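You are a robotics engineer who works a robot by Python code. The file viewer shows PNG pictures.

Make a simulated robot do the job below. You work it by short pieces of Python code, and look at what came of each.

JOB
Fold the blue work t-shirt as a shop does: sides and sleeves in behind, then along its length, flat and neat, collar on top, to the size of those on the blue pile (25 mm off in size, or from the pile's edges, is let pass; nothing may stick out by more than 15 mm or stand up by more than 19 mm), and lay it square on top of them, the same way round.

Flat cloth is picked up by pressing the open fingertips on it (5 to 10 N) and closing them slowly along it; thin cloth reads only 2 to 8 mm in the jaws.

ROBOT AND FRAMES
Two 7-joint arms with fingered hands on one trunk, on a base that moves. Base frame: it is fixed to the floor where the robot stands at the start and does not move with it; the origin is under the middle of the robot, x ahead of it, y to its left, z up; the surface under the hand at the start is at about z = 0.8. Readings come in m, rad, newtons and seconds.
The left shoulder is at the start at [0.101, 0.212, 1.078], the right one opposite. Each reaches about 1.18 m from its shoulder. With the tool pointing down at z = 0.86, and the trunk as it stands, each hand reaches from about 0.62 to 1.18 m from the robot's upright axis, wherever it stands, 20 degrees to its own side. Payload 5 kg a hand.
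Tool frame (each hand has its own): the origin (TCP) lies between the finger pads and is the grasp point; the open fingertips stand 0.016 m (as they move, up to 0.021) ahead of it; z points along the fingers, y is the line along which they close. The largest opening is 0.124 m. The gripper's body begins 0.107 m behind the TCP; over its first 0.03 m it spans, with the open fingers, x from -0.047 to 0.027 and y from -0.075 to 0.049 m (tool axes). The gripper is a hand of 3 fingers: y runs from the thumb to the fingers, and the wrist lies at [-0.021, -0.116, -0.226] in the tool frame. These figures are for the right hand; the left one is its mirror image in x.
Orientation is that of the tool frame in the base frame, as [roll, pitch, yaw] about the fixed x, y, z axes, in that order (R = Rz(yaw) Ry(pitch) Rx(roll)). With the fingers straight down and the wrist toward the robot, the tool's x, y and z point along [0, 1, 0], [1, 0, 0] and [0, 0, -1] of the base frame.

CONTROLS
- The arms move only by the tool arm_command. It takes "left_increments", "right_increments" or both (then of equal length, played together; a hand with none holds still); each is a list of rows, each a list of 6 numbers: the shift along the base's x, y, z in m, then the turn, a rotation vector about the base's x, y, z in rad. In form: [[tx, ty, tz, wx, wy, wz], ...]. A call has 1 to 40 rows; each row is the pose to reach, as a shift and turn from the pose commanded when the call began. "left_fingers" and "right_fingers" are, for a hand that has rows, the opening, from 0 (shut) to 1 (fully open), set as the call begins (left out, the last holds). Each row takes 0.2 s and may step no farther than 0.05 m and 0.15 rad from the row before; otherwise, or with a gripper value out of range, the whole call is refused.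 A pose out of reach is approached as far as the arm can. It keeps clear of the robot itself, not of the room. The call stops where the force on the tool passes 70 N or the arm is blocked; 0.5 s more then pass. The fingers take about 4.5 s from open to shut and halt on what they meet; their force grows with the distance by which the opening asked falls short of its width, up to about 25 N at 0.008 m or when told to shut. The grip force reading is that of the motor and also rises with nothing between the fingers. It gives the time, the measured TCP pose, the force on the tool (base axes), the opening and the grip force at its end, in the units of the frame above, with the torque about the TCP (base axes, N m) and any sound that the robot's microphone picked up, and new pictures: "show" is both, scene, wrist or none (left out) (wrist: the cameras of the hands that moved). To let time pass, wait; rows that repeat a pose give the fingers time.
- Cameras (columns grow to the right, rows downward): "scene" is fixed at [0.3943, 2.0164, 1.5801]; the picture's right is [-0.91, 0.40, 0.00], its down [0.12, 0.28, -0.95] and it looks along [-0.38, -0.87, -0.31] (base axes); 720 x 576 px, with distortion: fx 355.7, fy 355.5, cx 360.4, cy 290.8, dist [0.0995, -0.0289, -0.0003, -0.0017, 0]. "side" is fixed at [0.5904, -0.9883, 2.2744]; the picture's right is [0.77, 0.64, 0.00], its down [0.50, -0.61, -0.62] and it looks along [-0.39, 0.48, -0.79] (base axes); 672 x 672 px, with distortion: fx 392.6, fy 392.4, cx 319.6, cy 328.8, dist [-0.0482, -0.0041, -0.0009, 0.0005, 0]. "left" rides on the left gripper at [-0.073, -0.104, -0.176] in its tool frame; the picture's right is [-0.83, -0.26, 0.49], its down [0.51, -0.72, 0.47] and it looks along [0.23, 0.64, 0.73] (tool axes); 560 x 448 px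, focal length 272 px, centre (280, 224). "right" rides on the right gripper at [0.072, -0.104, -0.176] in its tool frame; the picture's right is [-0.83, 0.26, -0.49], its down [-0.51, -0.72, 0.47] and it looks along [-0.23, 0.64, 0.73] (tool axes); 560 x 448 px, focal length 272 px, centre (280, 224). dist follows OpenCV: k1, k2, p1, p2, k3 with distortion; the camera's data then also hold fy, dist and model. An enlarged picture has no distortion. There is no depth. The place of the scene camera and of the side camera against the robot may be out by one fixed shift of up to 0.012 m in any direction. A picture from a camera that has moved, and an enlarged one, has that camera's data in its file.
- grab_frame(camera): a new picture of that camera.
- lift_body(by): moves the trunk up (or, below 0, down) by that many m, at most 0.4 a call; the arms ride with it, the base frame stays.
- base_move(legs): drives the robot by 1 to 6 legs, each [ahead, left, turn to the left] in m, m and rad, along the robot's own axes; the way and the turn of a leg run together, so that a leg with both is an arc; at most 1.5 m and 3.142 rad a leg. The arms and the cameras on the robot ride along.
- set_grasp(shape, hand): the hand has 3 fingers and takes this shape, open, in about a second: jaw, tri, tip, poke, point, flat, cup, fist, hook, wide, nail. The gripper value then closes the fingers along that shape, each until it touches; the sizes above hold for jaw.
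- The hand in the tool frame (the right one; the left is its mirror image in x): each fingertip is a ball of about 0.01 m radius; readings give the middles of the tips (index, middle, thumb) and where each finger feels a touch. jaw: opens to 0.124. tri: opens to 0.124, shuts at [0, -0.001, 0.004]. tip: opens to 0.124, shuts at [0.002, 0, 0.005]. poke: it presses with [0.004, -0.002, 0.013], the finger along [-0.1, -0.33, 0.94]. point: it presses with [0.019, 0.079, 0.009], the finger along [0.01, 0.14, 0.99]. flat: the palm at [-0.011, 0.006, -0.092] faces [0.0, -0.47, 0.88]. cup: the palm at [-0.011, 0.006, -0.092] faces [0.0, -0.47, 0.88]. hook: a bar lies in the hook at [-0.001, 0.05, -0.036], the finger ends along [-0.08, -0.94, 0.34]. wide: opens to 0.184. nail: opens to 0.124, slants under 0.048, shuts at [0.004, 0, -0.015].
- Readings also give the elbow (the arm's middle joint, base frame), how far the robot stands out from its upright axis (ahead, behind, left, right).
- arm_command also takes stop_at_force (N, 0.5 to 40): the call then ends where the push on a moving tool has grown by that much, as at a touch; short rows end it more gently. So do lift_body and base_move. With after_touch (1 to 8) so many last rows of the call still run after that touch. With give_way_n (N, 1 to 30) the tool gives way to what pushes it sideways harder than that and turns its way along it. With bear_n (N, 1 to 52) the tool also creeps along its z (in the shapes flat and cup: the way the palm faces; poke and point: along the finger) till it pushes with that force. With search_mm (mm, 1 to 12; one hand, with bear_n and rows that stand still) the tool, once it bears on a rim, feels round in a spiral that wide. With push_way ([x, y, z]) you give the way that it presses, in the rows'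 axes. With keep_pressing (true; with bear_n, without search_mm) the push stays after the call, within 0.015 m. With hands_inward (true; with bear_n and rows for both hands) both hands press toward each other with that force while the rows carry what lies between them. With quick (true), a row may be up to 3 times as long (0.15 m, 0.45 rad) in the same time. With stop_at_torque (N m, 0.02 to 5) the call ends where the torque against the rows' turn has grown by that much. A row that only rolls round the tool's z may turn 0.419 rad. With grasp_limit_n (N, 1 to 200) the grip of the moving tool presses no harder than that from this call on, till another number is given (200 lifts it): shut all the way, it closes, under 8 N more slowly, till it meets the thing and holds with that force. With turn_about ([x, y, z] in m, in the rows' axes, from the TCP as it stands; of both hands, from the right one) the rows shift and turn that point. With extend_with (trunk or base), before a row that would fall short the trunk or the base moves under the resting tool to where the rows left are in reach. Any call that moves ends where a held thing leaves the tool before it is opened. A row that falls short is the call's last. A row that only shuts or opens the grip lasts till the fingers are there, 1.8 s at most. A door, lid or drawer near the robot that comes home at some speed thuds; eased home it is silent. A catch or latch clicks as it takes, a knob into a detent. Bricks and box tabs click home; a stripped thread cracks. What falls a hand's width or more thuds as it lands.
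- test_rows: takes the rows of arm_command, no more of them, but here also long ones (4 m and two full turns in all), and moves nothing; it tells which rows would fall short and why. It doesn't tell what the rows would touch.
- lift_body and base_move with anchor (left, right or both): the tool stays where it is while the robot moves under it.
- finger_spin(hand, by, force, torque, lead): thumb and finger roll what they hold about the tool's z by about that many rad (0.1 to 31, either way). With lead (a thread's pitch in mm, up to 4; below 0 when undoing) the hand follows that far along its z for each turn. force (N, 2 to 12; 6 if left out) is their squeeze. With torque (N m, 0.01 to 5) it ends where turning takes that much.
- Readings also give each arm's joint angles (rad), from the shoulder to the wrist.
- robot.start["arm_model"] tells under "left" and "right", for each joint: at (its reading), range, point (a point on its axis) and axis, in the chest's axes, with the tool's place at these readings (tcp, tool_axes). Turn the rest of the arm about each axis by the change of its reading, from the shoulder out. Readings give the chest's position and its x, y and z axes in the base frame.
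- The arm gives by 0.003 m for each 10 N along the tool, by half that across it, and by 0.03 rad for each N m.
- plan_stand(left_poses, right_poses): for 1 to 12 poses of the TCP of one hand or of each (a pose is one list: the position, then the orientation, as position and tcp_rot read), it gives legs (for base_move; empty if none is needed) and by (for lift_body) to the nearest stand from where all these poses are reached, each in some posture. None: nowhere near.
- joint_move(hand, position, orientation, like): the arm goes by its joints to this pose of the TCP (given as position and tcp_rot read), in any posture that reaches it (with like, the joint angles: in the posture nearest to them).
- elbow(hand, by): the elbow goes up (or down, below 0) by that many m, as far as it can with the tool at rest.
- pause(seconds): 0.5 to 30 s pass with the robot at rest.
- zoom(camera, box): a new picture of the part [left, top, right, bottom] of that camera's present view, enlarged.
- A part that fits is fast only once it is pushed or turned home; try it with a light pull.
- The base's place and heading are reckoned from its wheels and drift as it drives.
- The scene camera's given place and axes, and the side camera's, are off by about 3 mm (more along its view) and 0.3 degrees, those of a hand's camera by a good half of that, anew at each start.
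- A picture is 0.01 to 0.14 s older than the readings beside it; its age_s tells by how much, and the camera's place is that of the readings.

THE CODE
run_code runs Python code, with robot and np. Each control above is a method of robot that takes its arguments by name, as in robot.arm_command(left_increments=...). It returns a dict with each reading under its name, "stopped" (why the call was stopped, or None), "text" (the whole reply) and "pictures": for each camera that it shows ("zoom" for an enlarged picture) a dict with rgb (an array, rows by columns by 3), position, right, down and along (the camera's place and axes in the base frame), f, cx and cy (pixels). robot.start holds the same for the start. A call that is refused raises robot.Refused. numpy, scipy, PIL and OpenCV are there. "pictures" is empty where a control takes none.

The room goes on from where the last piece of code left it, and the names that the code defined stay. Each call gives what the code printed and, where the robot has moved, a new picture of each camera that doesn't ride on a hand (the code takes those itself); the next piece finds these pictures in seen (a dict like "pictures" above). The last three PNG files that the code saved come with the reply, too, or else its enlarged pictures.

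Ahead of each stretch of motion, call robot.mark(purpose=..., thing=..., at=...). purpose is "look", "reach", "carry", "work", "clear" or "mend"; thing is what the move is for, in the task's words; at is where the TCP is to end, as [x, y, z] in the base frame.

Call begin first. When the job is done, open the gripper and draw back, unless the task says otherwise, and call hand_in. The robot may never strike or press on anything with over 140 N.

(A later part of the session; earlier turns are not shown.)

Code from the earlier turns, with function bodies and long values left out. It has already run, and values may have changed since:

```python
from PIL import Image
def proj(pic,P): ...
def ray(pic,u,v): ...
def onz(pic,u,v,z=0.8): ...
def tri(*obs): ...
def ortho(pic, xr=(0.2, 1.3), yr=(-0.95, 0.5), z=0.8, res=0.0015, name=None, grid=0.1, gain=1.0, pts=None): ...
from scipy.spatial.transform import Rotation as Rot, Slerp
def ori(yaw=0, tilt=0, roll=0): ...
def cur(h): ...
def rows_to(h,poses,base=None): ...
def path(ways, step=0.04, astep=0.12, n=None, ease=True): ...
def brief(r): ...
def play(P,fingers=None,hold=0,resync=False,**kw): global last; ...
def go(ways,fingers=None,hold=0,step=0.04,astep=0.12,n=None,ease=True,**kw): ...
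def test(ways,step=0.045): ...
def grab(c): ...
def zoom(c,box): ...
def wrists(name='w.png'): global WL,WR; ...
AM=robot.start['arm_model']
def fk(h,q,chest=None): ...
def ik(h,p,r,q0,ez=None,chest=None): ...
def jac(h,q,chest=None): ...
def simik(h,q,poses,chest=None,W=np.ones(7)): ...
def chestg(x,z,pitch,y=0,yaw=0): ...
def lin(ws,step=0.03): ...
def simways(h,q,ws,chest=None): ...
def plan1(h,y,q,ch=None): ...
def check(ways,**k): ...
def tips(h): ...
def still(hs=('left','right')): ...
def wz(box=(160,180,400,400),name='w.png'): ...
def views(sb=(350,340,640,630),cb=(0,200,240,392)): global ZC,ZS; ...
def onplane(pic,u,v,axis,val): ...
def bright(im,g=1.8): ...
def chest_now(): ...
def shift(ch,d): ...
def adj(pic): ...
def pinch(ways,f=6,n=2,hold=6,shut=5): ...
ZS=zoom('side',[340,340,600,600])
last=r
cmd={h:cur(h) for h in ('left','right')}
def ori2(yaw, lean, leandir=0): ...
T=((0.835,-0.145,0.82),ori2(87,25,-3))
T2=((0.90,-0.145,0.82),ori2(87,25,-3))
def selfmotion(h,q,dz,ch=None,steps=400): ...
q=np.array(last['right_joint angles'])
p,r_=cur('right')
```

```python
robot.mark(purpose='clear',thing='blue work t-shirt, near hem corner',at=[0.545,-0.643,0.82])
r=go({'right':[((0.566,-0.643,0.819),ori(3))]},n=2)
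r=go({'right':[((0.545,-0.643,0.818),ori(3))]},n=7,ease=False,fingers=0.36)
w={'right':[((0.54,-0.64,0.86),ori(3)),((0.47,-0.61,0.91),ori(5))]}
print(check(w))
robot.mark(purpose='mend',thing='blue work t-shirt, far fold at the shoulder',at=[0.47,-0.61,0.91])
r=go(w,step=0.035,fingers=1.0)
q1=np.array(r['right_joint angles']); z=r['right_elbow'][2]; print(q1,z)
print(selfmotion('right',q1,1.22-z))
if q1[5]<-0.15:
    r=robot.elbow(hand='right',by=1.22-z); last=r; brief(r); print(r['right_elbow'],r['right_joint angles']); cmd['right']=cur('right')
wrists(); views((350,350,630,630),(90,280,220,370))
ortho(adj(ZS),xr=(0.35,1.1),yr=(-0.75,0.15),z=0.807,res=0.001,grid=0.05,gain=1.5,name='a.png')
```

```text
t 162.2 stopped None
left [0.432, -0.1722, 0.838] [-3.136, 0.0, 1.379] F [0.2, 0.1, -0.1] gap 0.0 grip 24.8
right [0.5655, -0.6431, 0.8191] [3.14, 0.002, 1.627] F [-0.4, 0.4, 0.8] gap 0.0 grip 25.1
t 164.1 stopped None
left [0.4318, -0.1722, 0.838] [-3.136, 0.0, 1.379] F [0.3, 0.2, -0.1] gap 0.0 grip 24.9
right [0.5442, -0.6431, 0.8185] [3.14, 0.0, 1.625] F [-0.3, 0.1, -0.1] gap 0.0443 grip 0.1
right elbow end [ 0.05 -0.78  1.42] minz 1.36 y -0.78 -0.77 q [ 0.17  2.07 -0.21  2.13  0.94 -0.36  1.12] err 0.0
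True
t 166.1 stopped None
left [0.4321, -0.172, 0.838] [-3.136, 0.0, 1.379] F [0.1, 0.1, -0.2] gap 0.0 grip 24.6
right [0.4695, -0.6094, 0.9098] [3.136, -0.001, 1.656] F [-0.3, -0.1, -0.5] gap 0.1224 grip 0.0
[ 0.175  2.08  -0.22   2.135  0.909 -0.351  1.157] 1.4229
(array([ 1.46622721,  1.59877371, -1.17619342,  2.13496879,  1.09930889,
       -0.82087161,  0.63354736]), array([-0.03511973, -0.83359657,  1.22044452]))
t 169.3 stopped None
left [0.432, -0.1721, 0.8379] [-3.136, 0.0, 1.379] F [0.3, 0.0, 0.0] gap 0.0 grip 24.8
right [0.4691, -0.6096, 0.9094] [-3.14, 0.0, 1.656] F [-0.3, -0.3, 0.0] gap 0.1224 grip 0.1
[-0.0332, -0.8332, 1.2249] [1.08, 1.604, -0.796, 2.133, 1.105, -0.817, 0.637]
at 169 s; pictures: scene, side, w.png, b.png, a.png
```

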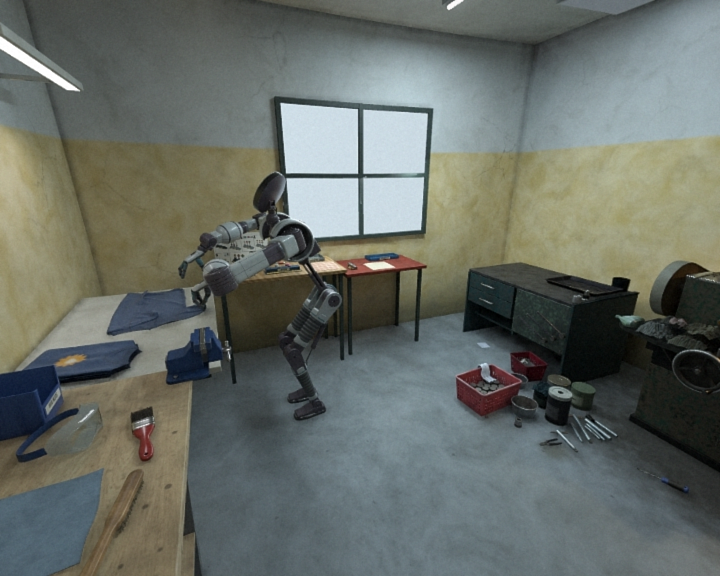

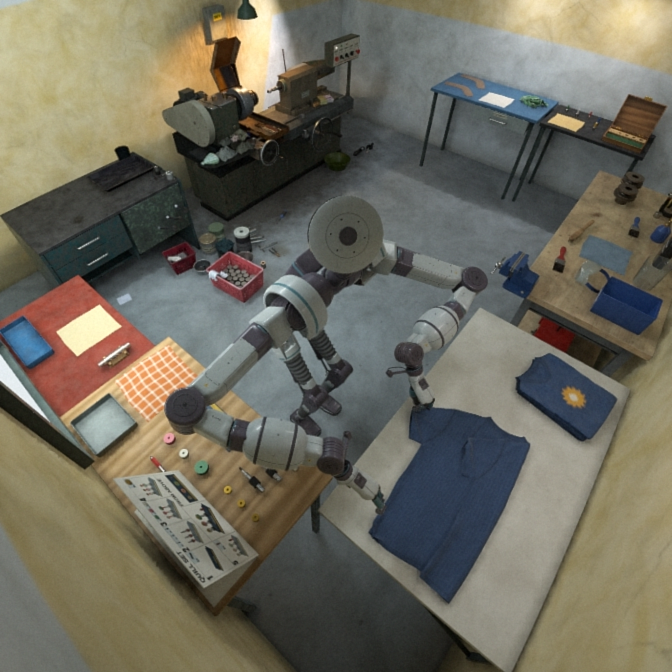

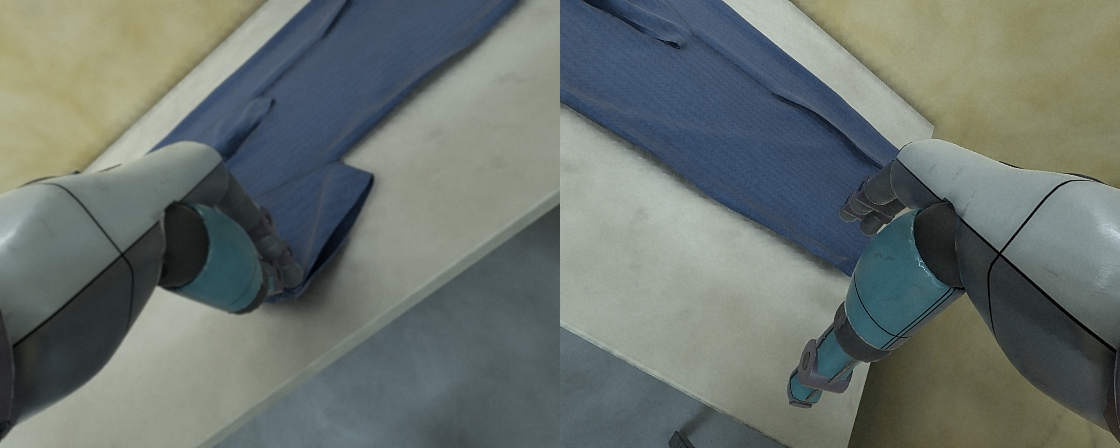

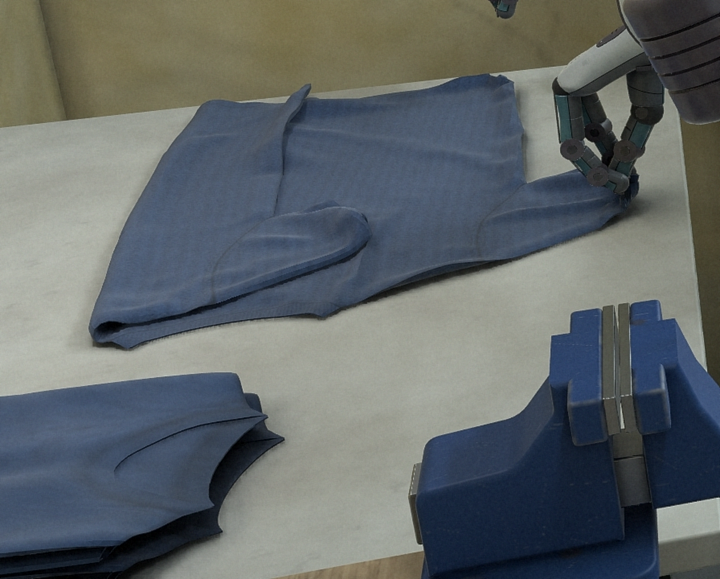

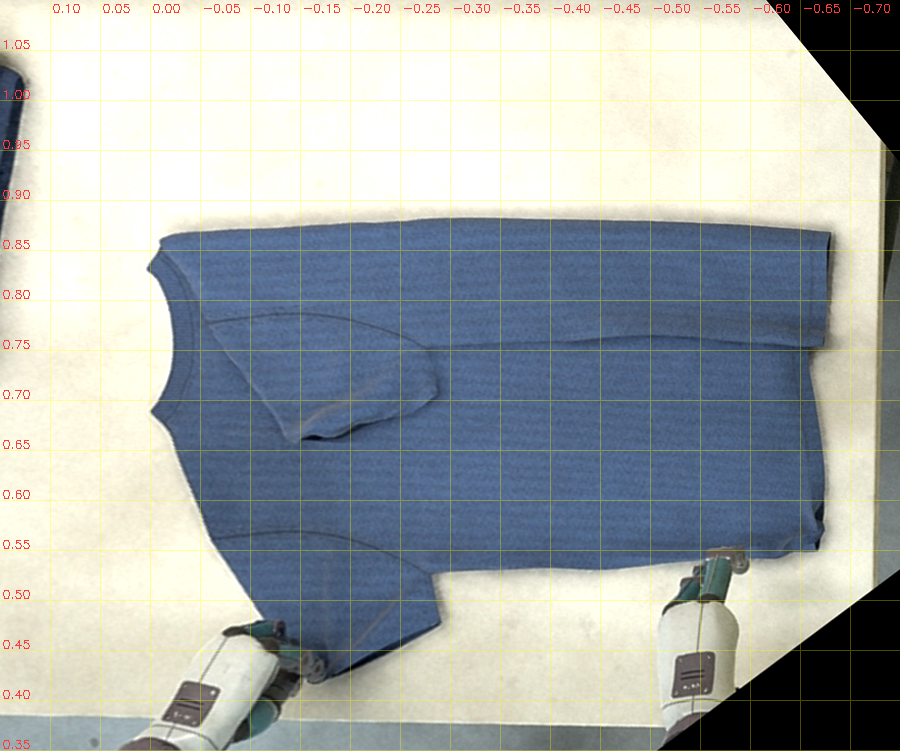

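```python
a=zoom('right',[100,120,330,304]); b=zoom('right',[190,60,360,196])
Image.fromarray(bright(np.hstack([a['rgb'],b['rgb']]),1.5)).save('a.png')
s=zoom('side',[355,495,467,607])
Image.fromarray(bright(s['rgb'],1.6)).save('b.png')
c=zoom('scene',[115,280,195,320]); Image.fromarray(bright(c['rgb'],1.4)).save('c.png')
```

```text
at 169 s; pictures: a.png, b.png, c.png
```

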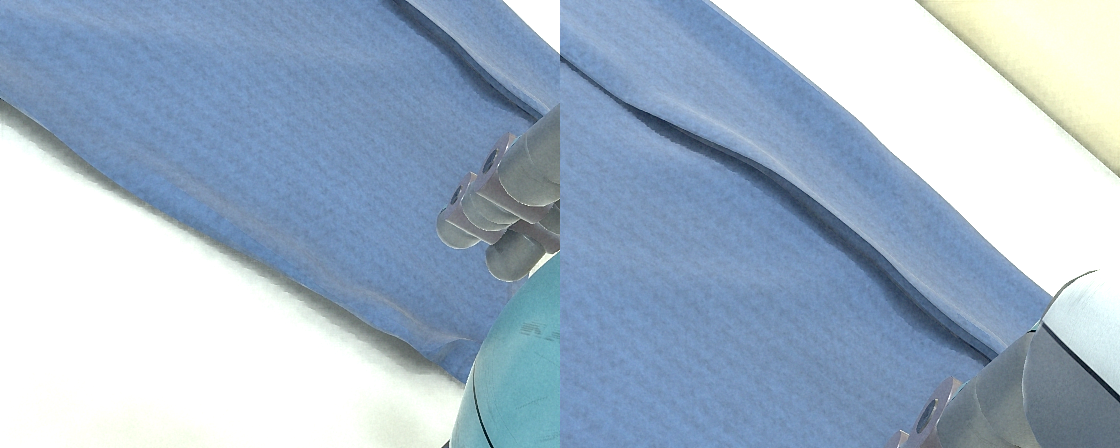

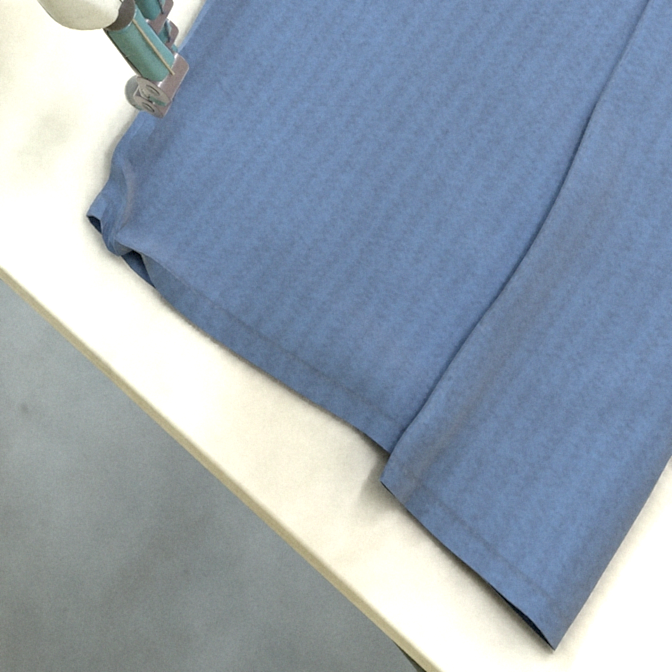

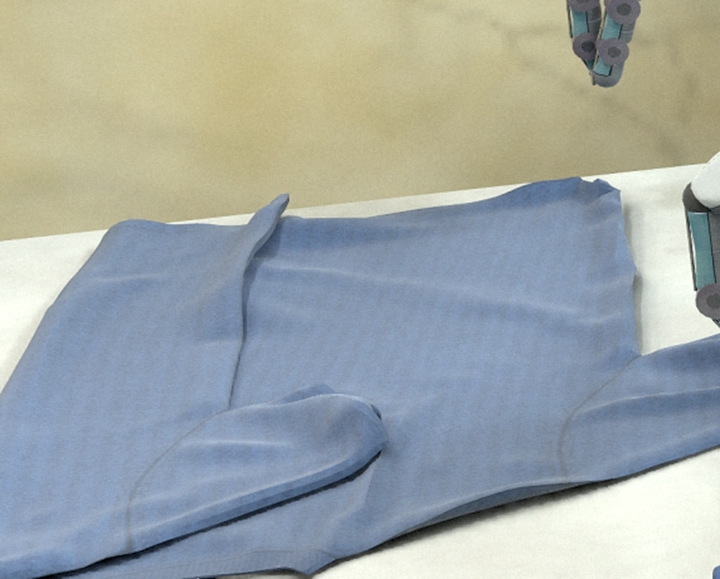

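```python
RO=Rot.from_rotvec(np.array([0,-1,0])*np.radians(22))*ori(90,2.2)
w={'right':[((0.66,-0.47,0.97),ori2(45,8)),((0.81,-0.19,0.90),RO),((0.829,-0.145,0.84),RO)]}
ok=check(w); print(ok); t=test(w)
if ok:
    robot.mark(purpose='mend',thing='blue work t-shirt, far fold at the shoulder',at=[0.829,-0.145,0.82])
    r=go(w,step=0.04); print(r['right_elbow'],r['right_joint angles'],tips('right').round(3))
    wrists(); views((350,350,630,630),(90,280,220,370))
```

```text
right elbow end [ 0.37 -0.46  1.03] minz 1.03 y -0.83 -0.46 q [ 1.6   0.29 -0.95  0.99  1.42 -1.06 -1.29] err 0.0
True
every row is in reach
right fingertips at the last pose, as now bent (base frame): [[0.821, -0.075, 0.837], [0.844, -0.074, 0.846], [0.831, -0.219, 0.837]]
t 174.4 stopped None
left [0.432, -0.1721, 0.8379] [-3.136, 0.0, 1.379] F [0.4, 0.0, 0.2] gap 0.0 grip 25.5
right [0.829, -0.1455, 0.8416] [3.098, 0.385, 3.141] F [-0.3, -0.3, 0.4] gap 0.1224 grip 0.0
[0.3689, -0.466, 1.028] [1.604, 0.29, -0.962, 0.993, 1.429, -1.058, -1.293] [[ 0.821 -0.074  0.837]
 [ 0.845 -0.073  0.846]
 [ 0.831 -0.218  0.836]]
at 174 s; pictures: scene, side, w.png, a.png, b.png
```

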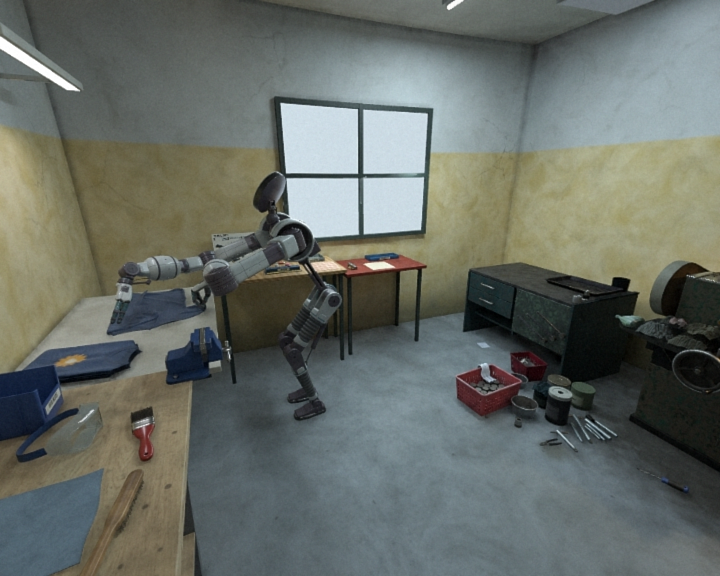

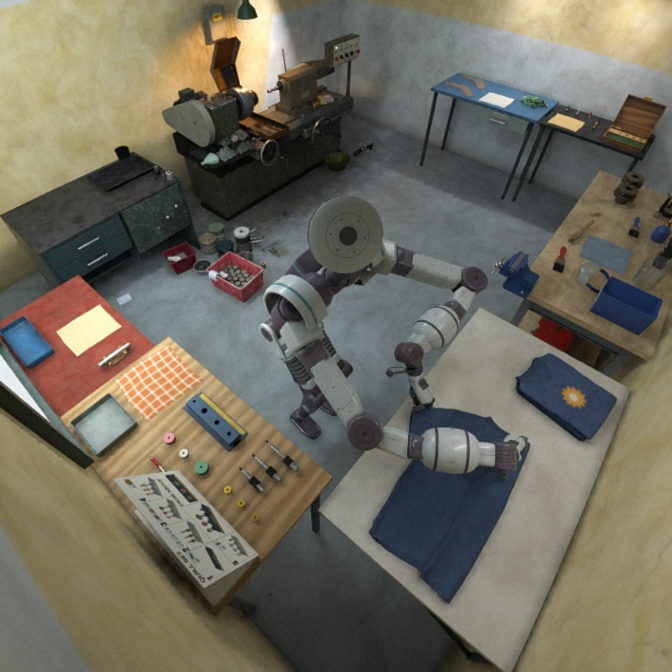

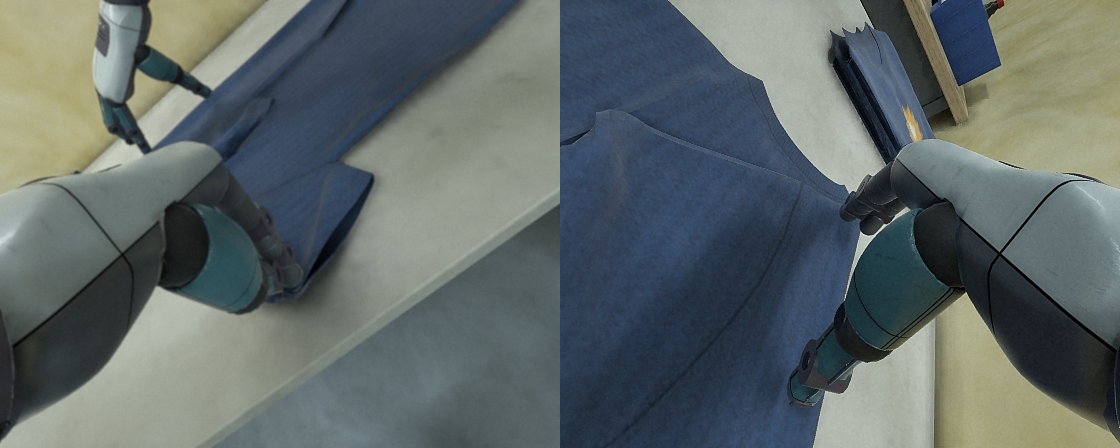

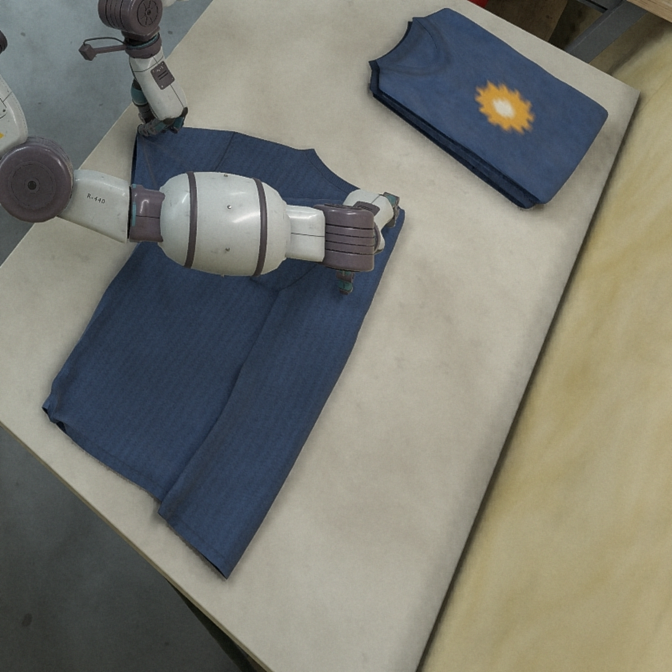

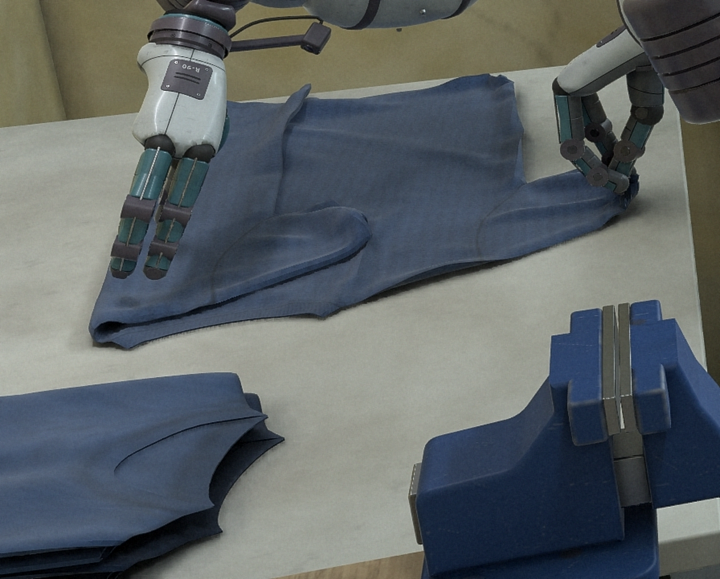

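```python
robot.mark(purpose='mend',thing='blue work t-shirt, roll the far fold outward',at=[0.87,-0.145,0.82])
r=go({'right':[((0.829,-0.145,0.8195),RO)]},n=3)
r=go({'right':[((0.872,-0.145,0.8195),RO)]},n=7)
wrists(); views((350,350,630,630),(90,280,220,370))
ortho(adj(ZS),xr=(0.35,1.1),yr=(-0.75,0.15),z=0.807,res=0.001,grid=0.05,gain=1.5,name='a.png')
ortho(WR,xr=(0.6,1.0),yr=(-0.32,0.1),z=0.806,res=0.0007,grid=0.05,gain=1.6,pts=tips('right'),name='w.png')
```

```text
t 175.4 stopped None
left [0.432, -0.1721, 0.8379] [-3.136, 0.0, 1.379] F [0.5, -0.1, 0.2] gap 0.0 grip 24.4
right [0.8287, -0.1458, 0.8212] [3.098, 0.384, 3.141] F [-0.1, 0.0, 0.2] gap 0.1224 grip 0.0
t 177.1 stopped None
left [0.432, -0.1721, 0.8379] [-3.136, 0.0, 1.379] F [0.5, 0.0, 0.1] gap 0.0 grip 25.0
right [0.8722, -0.1461, 0.8208] [3.096, 0.383, 3.141] F [-0.3, 0.0, 0.5] gap 0.1224 grip 0.1
at 177 s; pictures: scene, side, b.png, a.png, w.png
```

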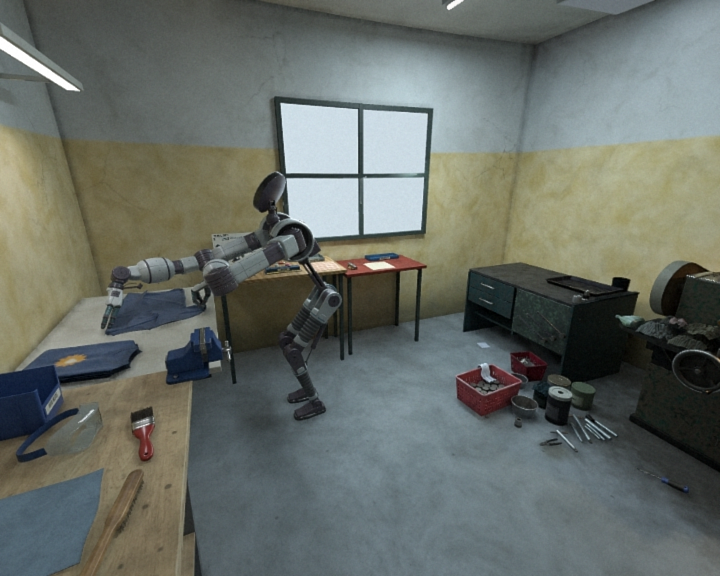

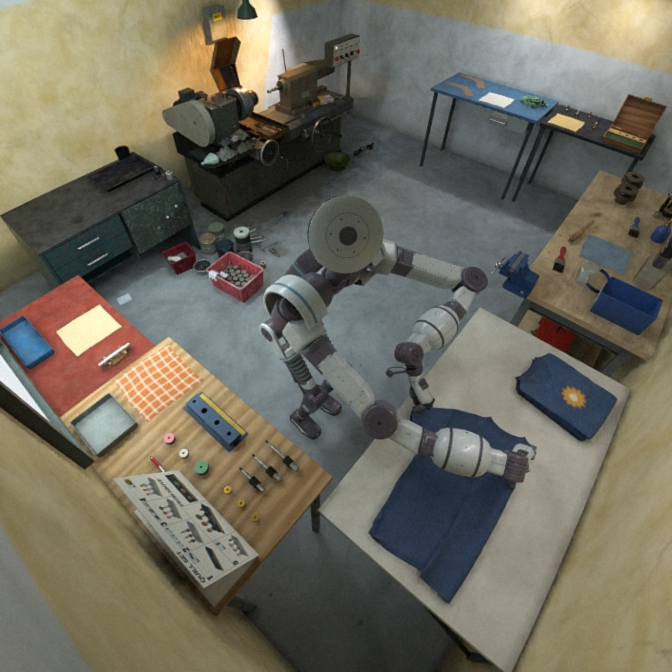

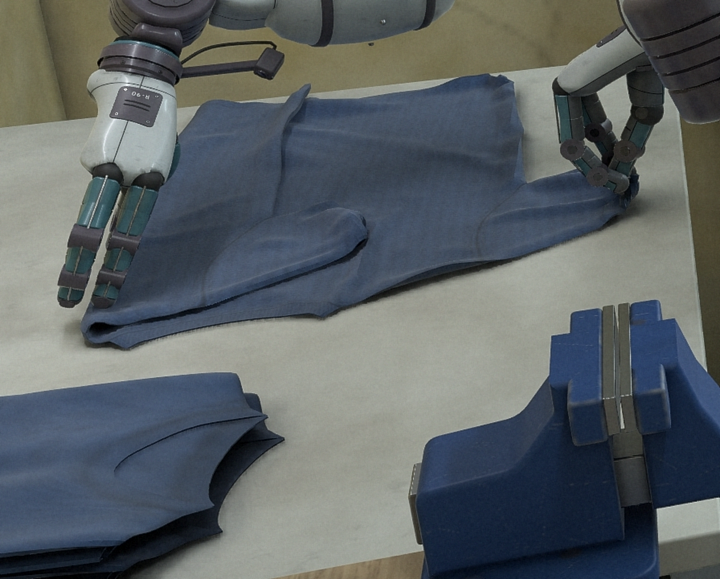

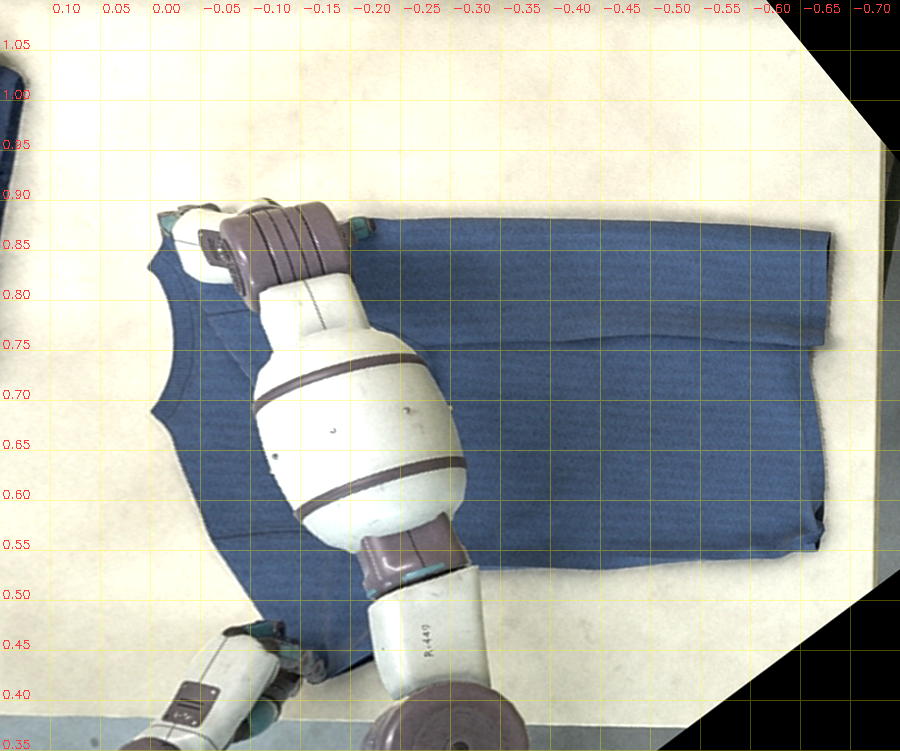

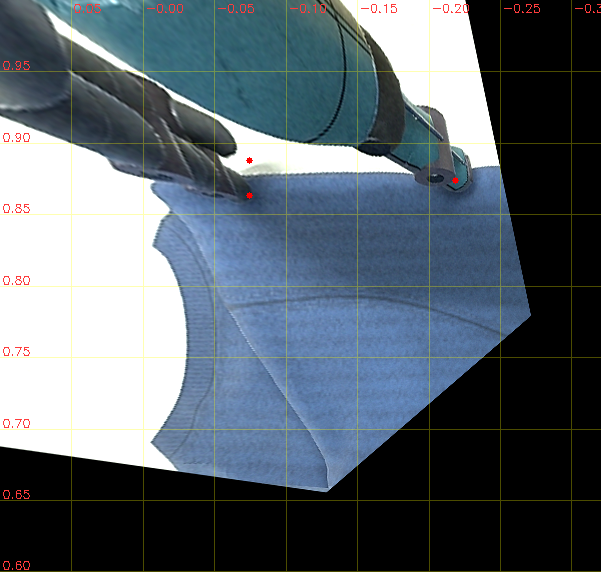

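```python
robot.mark(purpose='mend',thing='blue work t-shirt, roll the far fold outward',at=[0.875,-0.145,0.818])
r=go({'right':[((0.866,-0.145,0.833),RO),((0.84,-0.145,0.833),RO),((0.834,-0.145,0.8195),RO)]},n=6)
r=play(still(['right']),hold=3,bear_n=3,push_way=[0,0,-1],resync=True)
p=cmd['right'][0]
r=go({'right':[(p+[0.044,0,0],RO)]},n=8,bear_n=3,push_way=[0,0,-1],resync=True)
wrists(); views((350,350,630,630),(90,280,220,370))
ortho(adj(ZS),xr=(0.35,1.1),yr=(-0.75,0.15),z=0.807,res=0.001,grid=0.05,gain=1.5,name='a.png')
ortho(WR,xr=(0.6,1.0),yr=(-0.32,0.1),z=0.806,res=0.0007,grid=0.05,gain=1.6,pts=tips('right'),name='w.png')
```

```text
t 179.0 stopped None
left [0.4319, -0.1722, 0.838] [-3.136, 0.0, 1.379] F [0.4, 0.0, 0.0] gap 0.0 grip 25.0
right [0.8341, -0.1459, 0.8213] [3.098, 0.386, 3.141] F [0.0, 0.3, 0.3] gap 0.1224 grip 0.0
t 180.2 stopped None
left [0.4319, -0.1721, 0.8379] [-3.136, 0.0, 1.379] F [0.4, 0.0, 0.0] gap 0.0 grip 25.1
right [0.8343, -0.1458, 0.8166] [3.098, 0.386, 3.141] F [0.3, 0.1, 1.1] gap 0.1224 grip 0.1
t 182.3 stopped None
left [0.4318, -0.1723, 0.838] [-3.136, 0.0, 1.379] F [0.9, 0.1, 0.0] gap 0.0 grip 24.9
right [0.8778, -0.1463, 0.8154] [3.11, 0.38, -3.139] F [-0.7, -0.5, 1.7] gap 0.1127 grip 0.1
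at 186 s; pictures: scene, side, b.png, a.png, w.png
```

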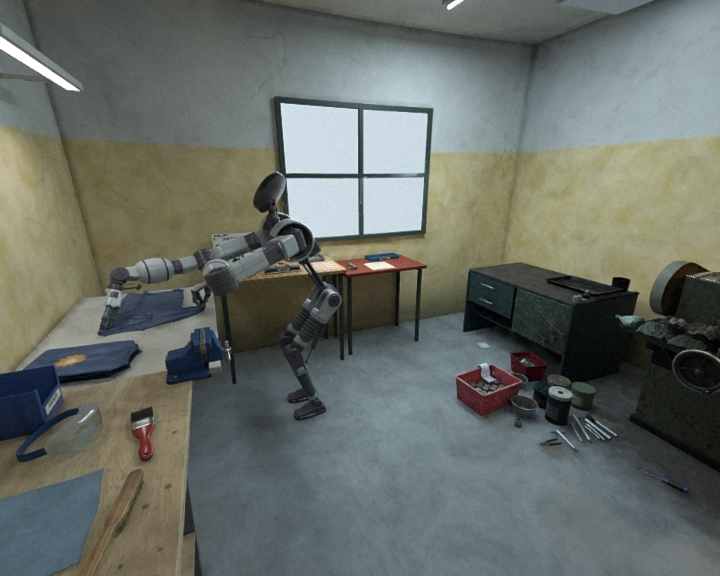

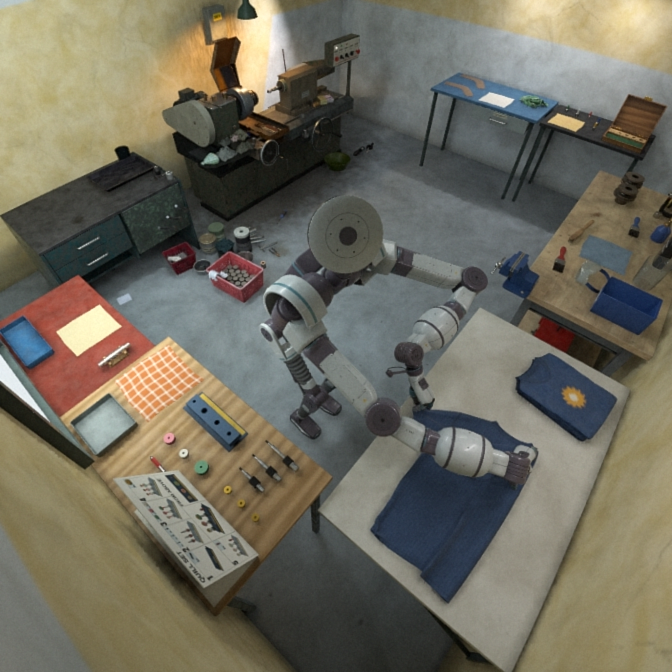

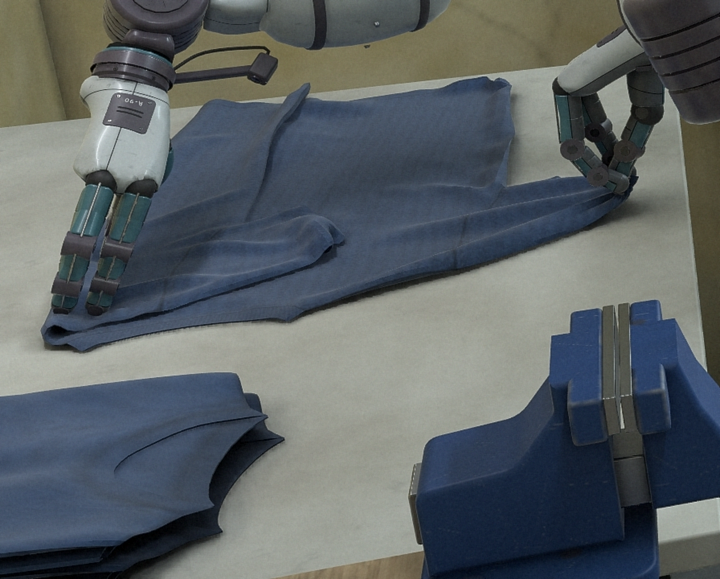

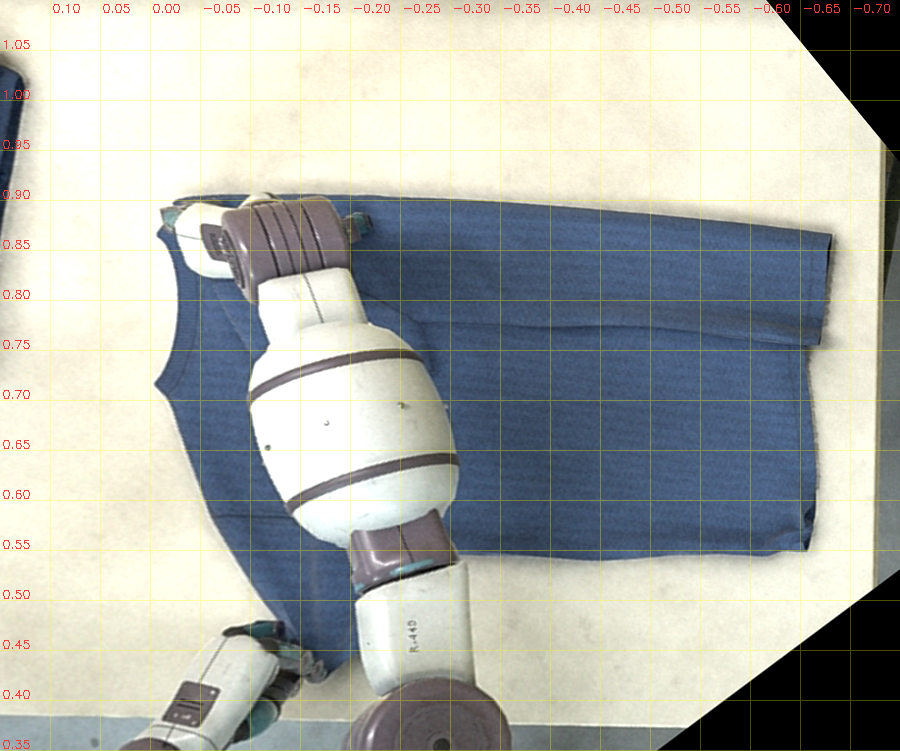

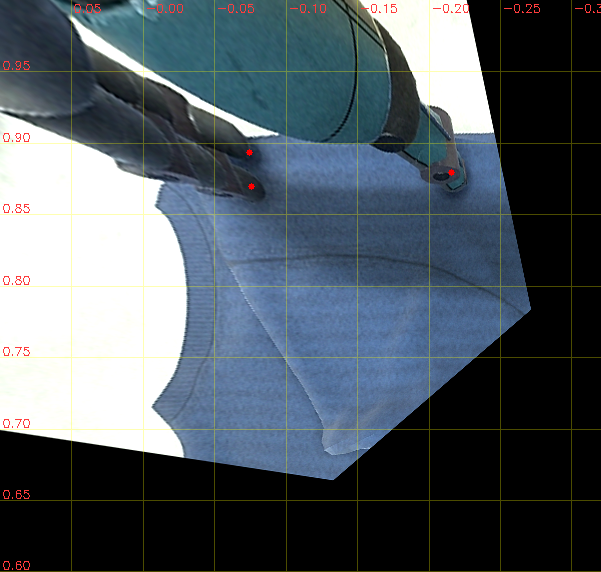

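```python
robot.mark(purpose='mend',thing='blue work t-shirt, roll the far fold outward',at=[0.40,-0.172,0.832])
w={'left':[((0.402,-0.172,0.832),ori(-11))],'right':[(cmd['right'][0]+[0.015,0,0],cmd['right'][1])]}
print(check(w))
r=go(w,n=8)
wrists(); views((350,350,630,630),(90,280,220,370))
ortho(adj(ZS),xr=(0.35,1.1),yr=(-0.75,0.15),z=0.807,res=0.001,grid=0.05,gain=1.5,name='a.png')
ortho(WR,xr=(0.6,1.0),yr=(-0.32,0.1),z=0.806,res=0.0007,grid=0.05,gain=1.6,pts=tips('right'),name='w.png')
```

```text
left elbow end [0.34 0.31 1.1 ] minz 1.1 y 0.31 0.31 q [ 1.78  0.61 -1.72  2.33  0.53 -1.52  1.6 ] err 0.0
right elbow end [ 0.4  -0.37  1.08] minz 1.06 y -0.39 -0.37 q [ 1.72  0.08 -0.9   0.47  1.5  -1.06 -1.61] err 0.0
True
t 189.2 stopped None
left [0.4022, -0.1712, 0.8299] [-3.138, 0.0, 1.379] F [2.6, 0.1, -0.2] gap 0.0 grip 25.2
right [0.8923, -0.1458, 0.8152] [3.112, 0.38, 3.141] F [-2.5, -0.7, 3.4] gap 0.1127 grip 0.0
at 193 s; pictures: scene, side, b.png, a.png, w.png
```

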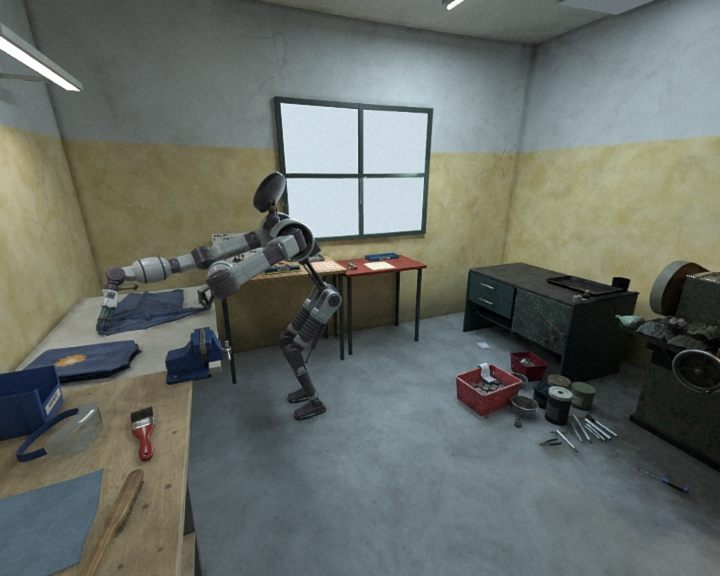

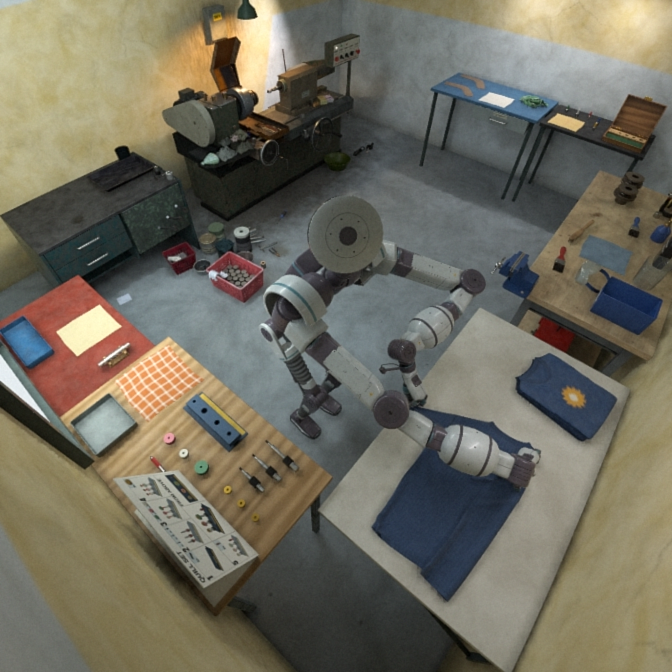

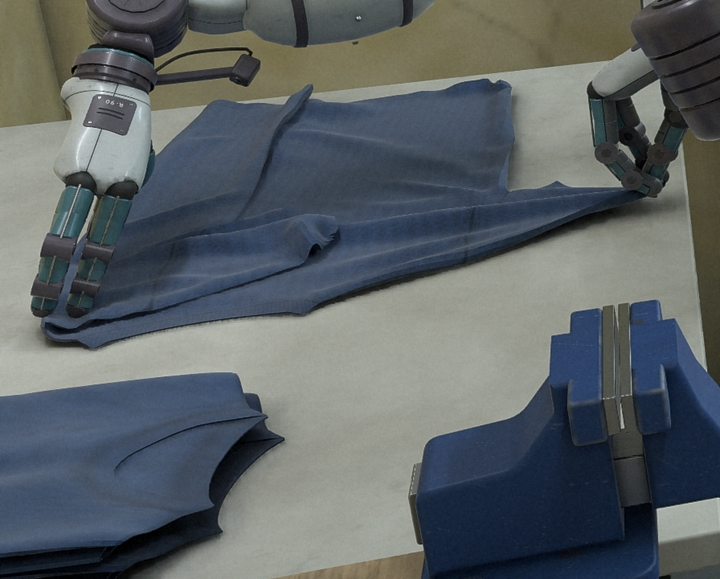

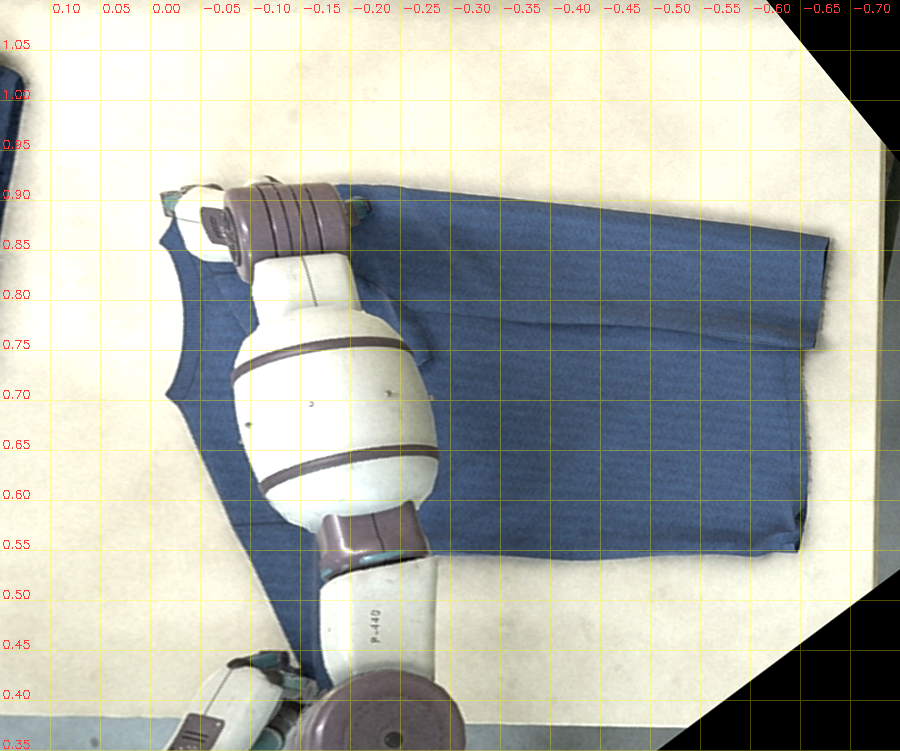

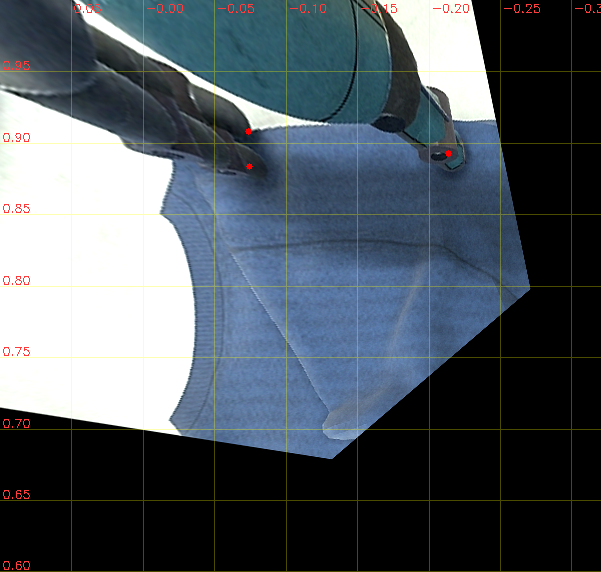

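```python
robot.mark(purpose='clear',thing='blue work t-shirt, far flap',at=[0.885,-0.15,0.87])
r=go({'left':[((0.432,-0.172,0.832),ori(-11))]},n=4)
cmd['right']=cur('right')
w={'right':[((0.888,-0.148,0.865),RO),((0.76,-0.36,0.95),ori2(55,10)),((0.59,-0.60,0.90),ori(15)),((0.565,-0.625,0.865),ori(10))]}
ok=check(w); print(ok)
if ok:
    robot.mark(purpose='reach',thing='blue work t-shirt, near hem corner',at=[0.56,-0.63,0.815])
    r=go(w,step=0.04,fingers=0.26); print(r['right_elbow'],r['right_joint angles'])
    wrists(); views((350,350,630,630),(90,280,220,370))
    ortho(adj(ZS),xr=(0.35,1.1),yr=(-0.75,0.15),z=0.807,res=0.001,grid=0.05,gain=1.5,name='a.png')
    ortho(WR,xr=(0.48,0.9),yr=(-0.72,-0.3),z=0.804,res=0.0006,grid=0.05,gain=1.6,pts=tips('right'),name='w.png')
```

```text
t 195.3 stopped None
left [0.4318, -0.1715, 0.8302] [-3.136, 0.0, 1.379] F [0.1, 0.4, 0.0] gap 0.0 grip 25.2
right [0.8925, -0.1456, 0.8157] [3.106, 0.382, -3.141] F [0.1, 0.4, 3.9] gap 0.1091 grip 0.1
right elbow end [ 0.04 -0.82  1.13] minz 1.06 y -0.82 -0.38 q [ 1.14  1.34 -0.77  1.85  1.17 -0.88  0.33] err 0.0
True
t 200.5 stopped None
left [0.4319, -0.1713, 0.8299] [-3.136, 0.002, 1.379] F [0.3, 0.3, 0.1] gap 0.0 grip 25.0
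right [0.5651, -0.6252, 0.8636] [-3.14, 0.002, 1.749] F [-0.1, 0.0, 0.0] gap 0.0313 grip 0.0
[0.0401, -0.815, 1.1282] [1.126, 1.34, -0.764, 1.845, 1.166, -0.881, 0.318]
at 201 s; pictures: scene, side, b.png, a.png, w.png
```

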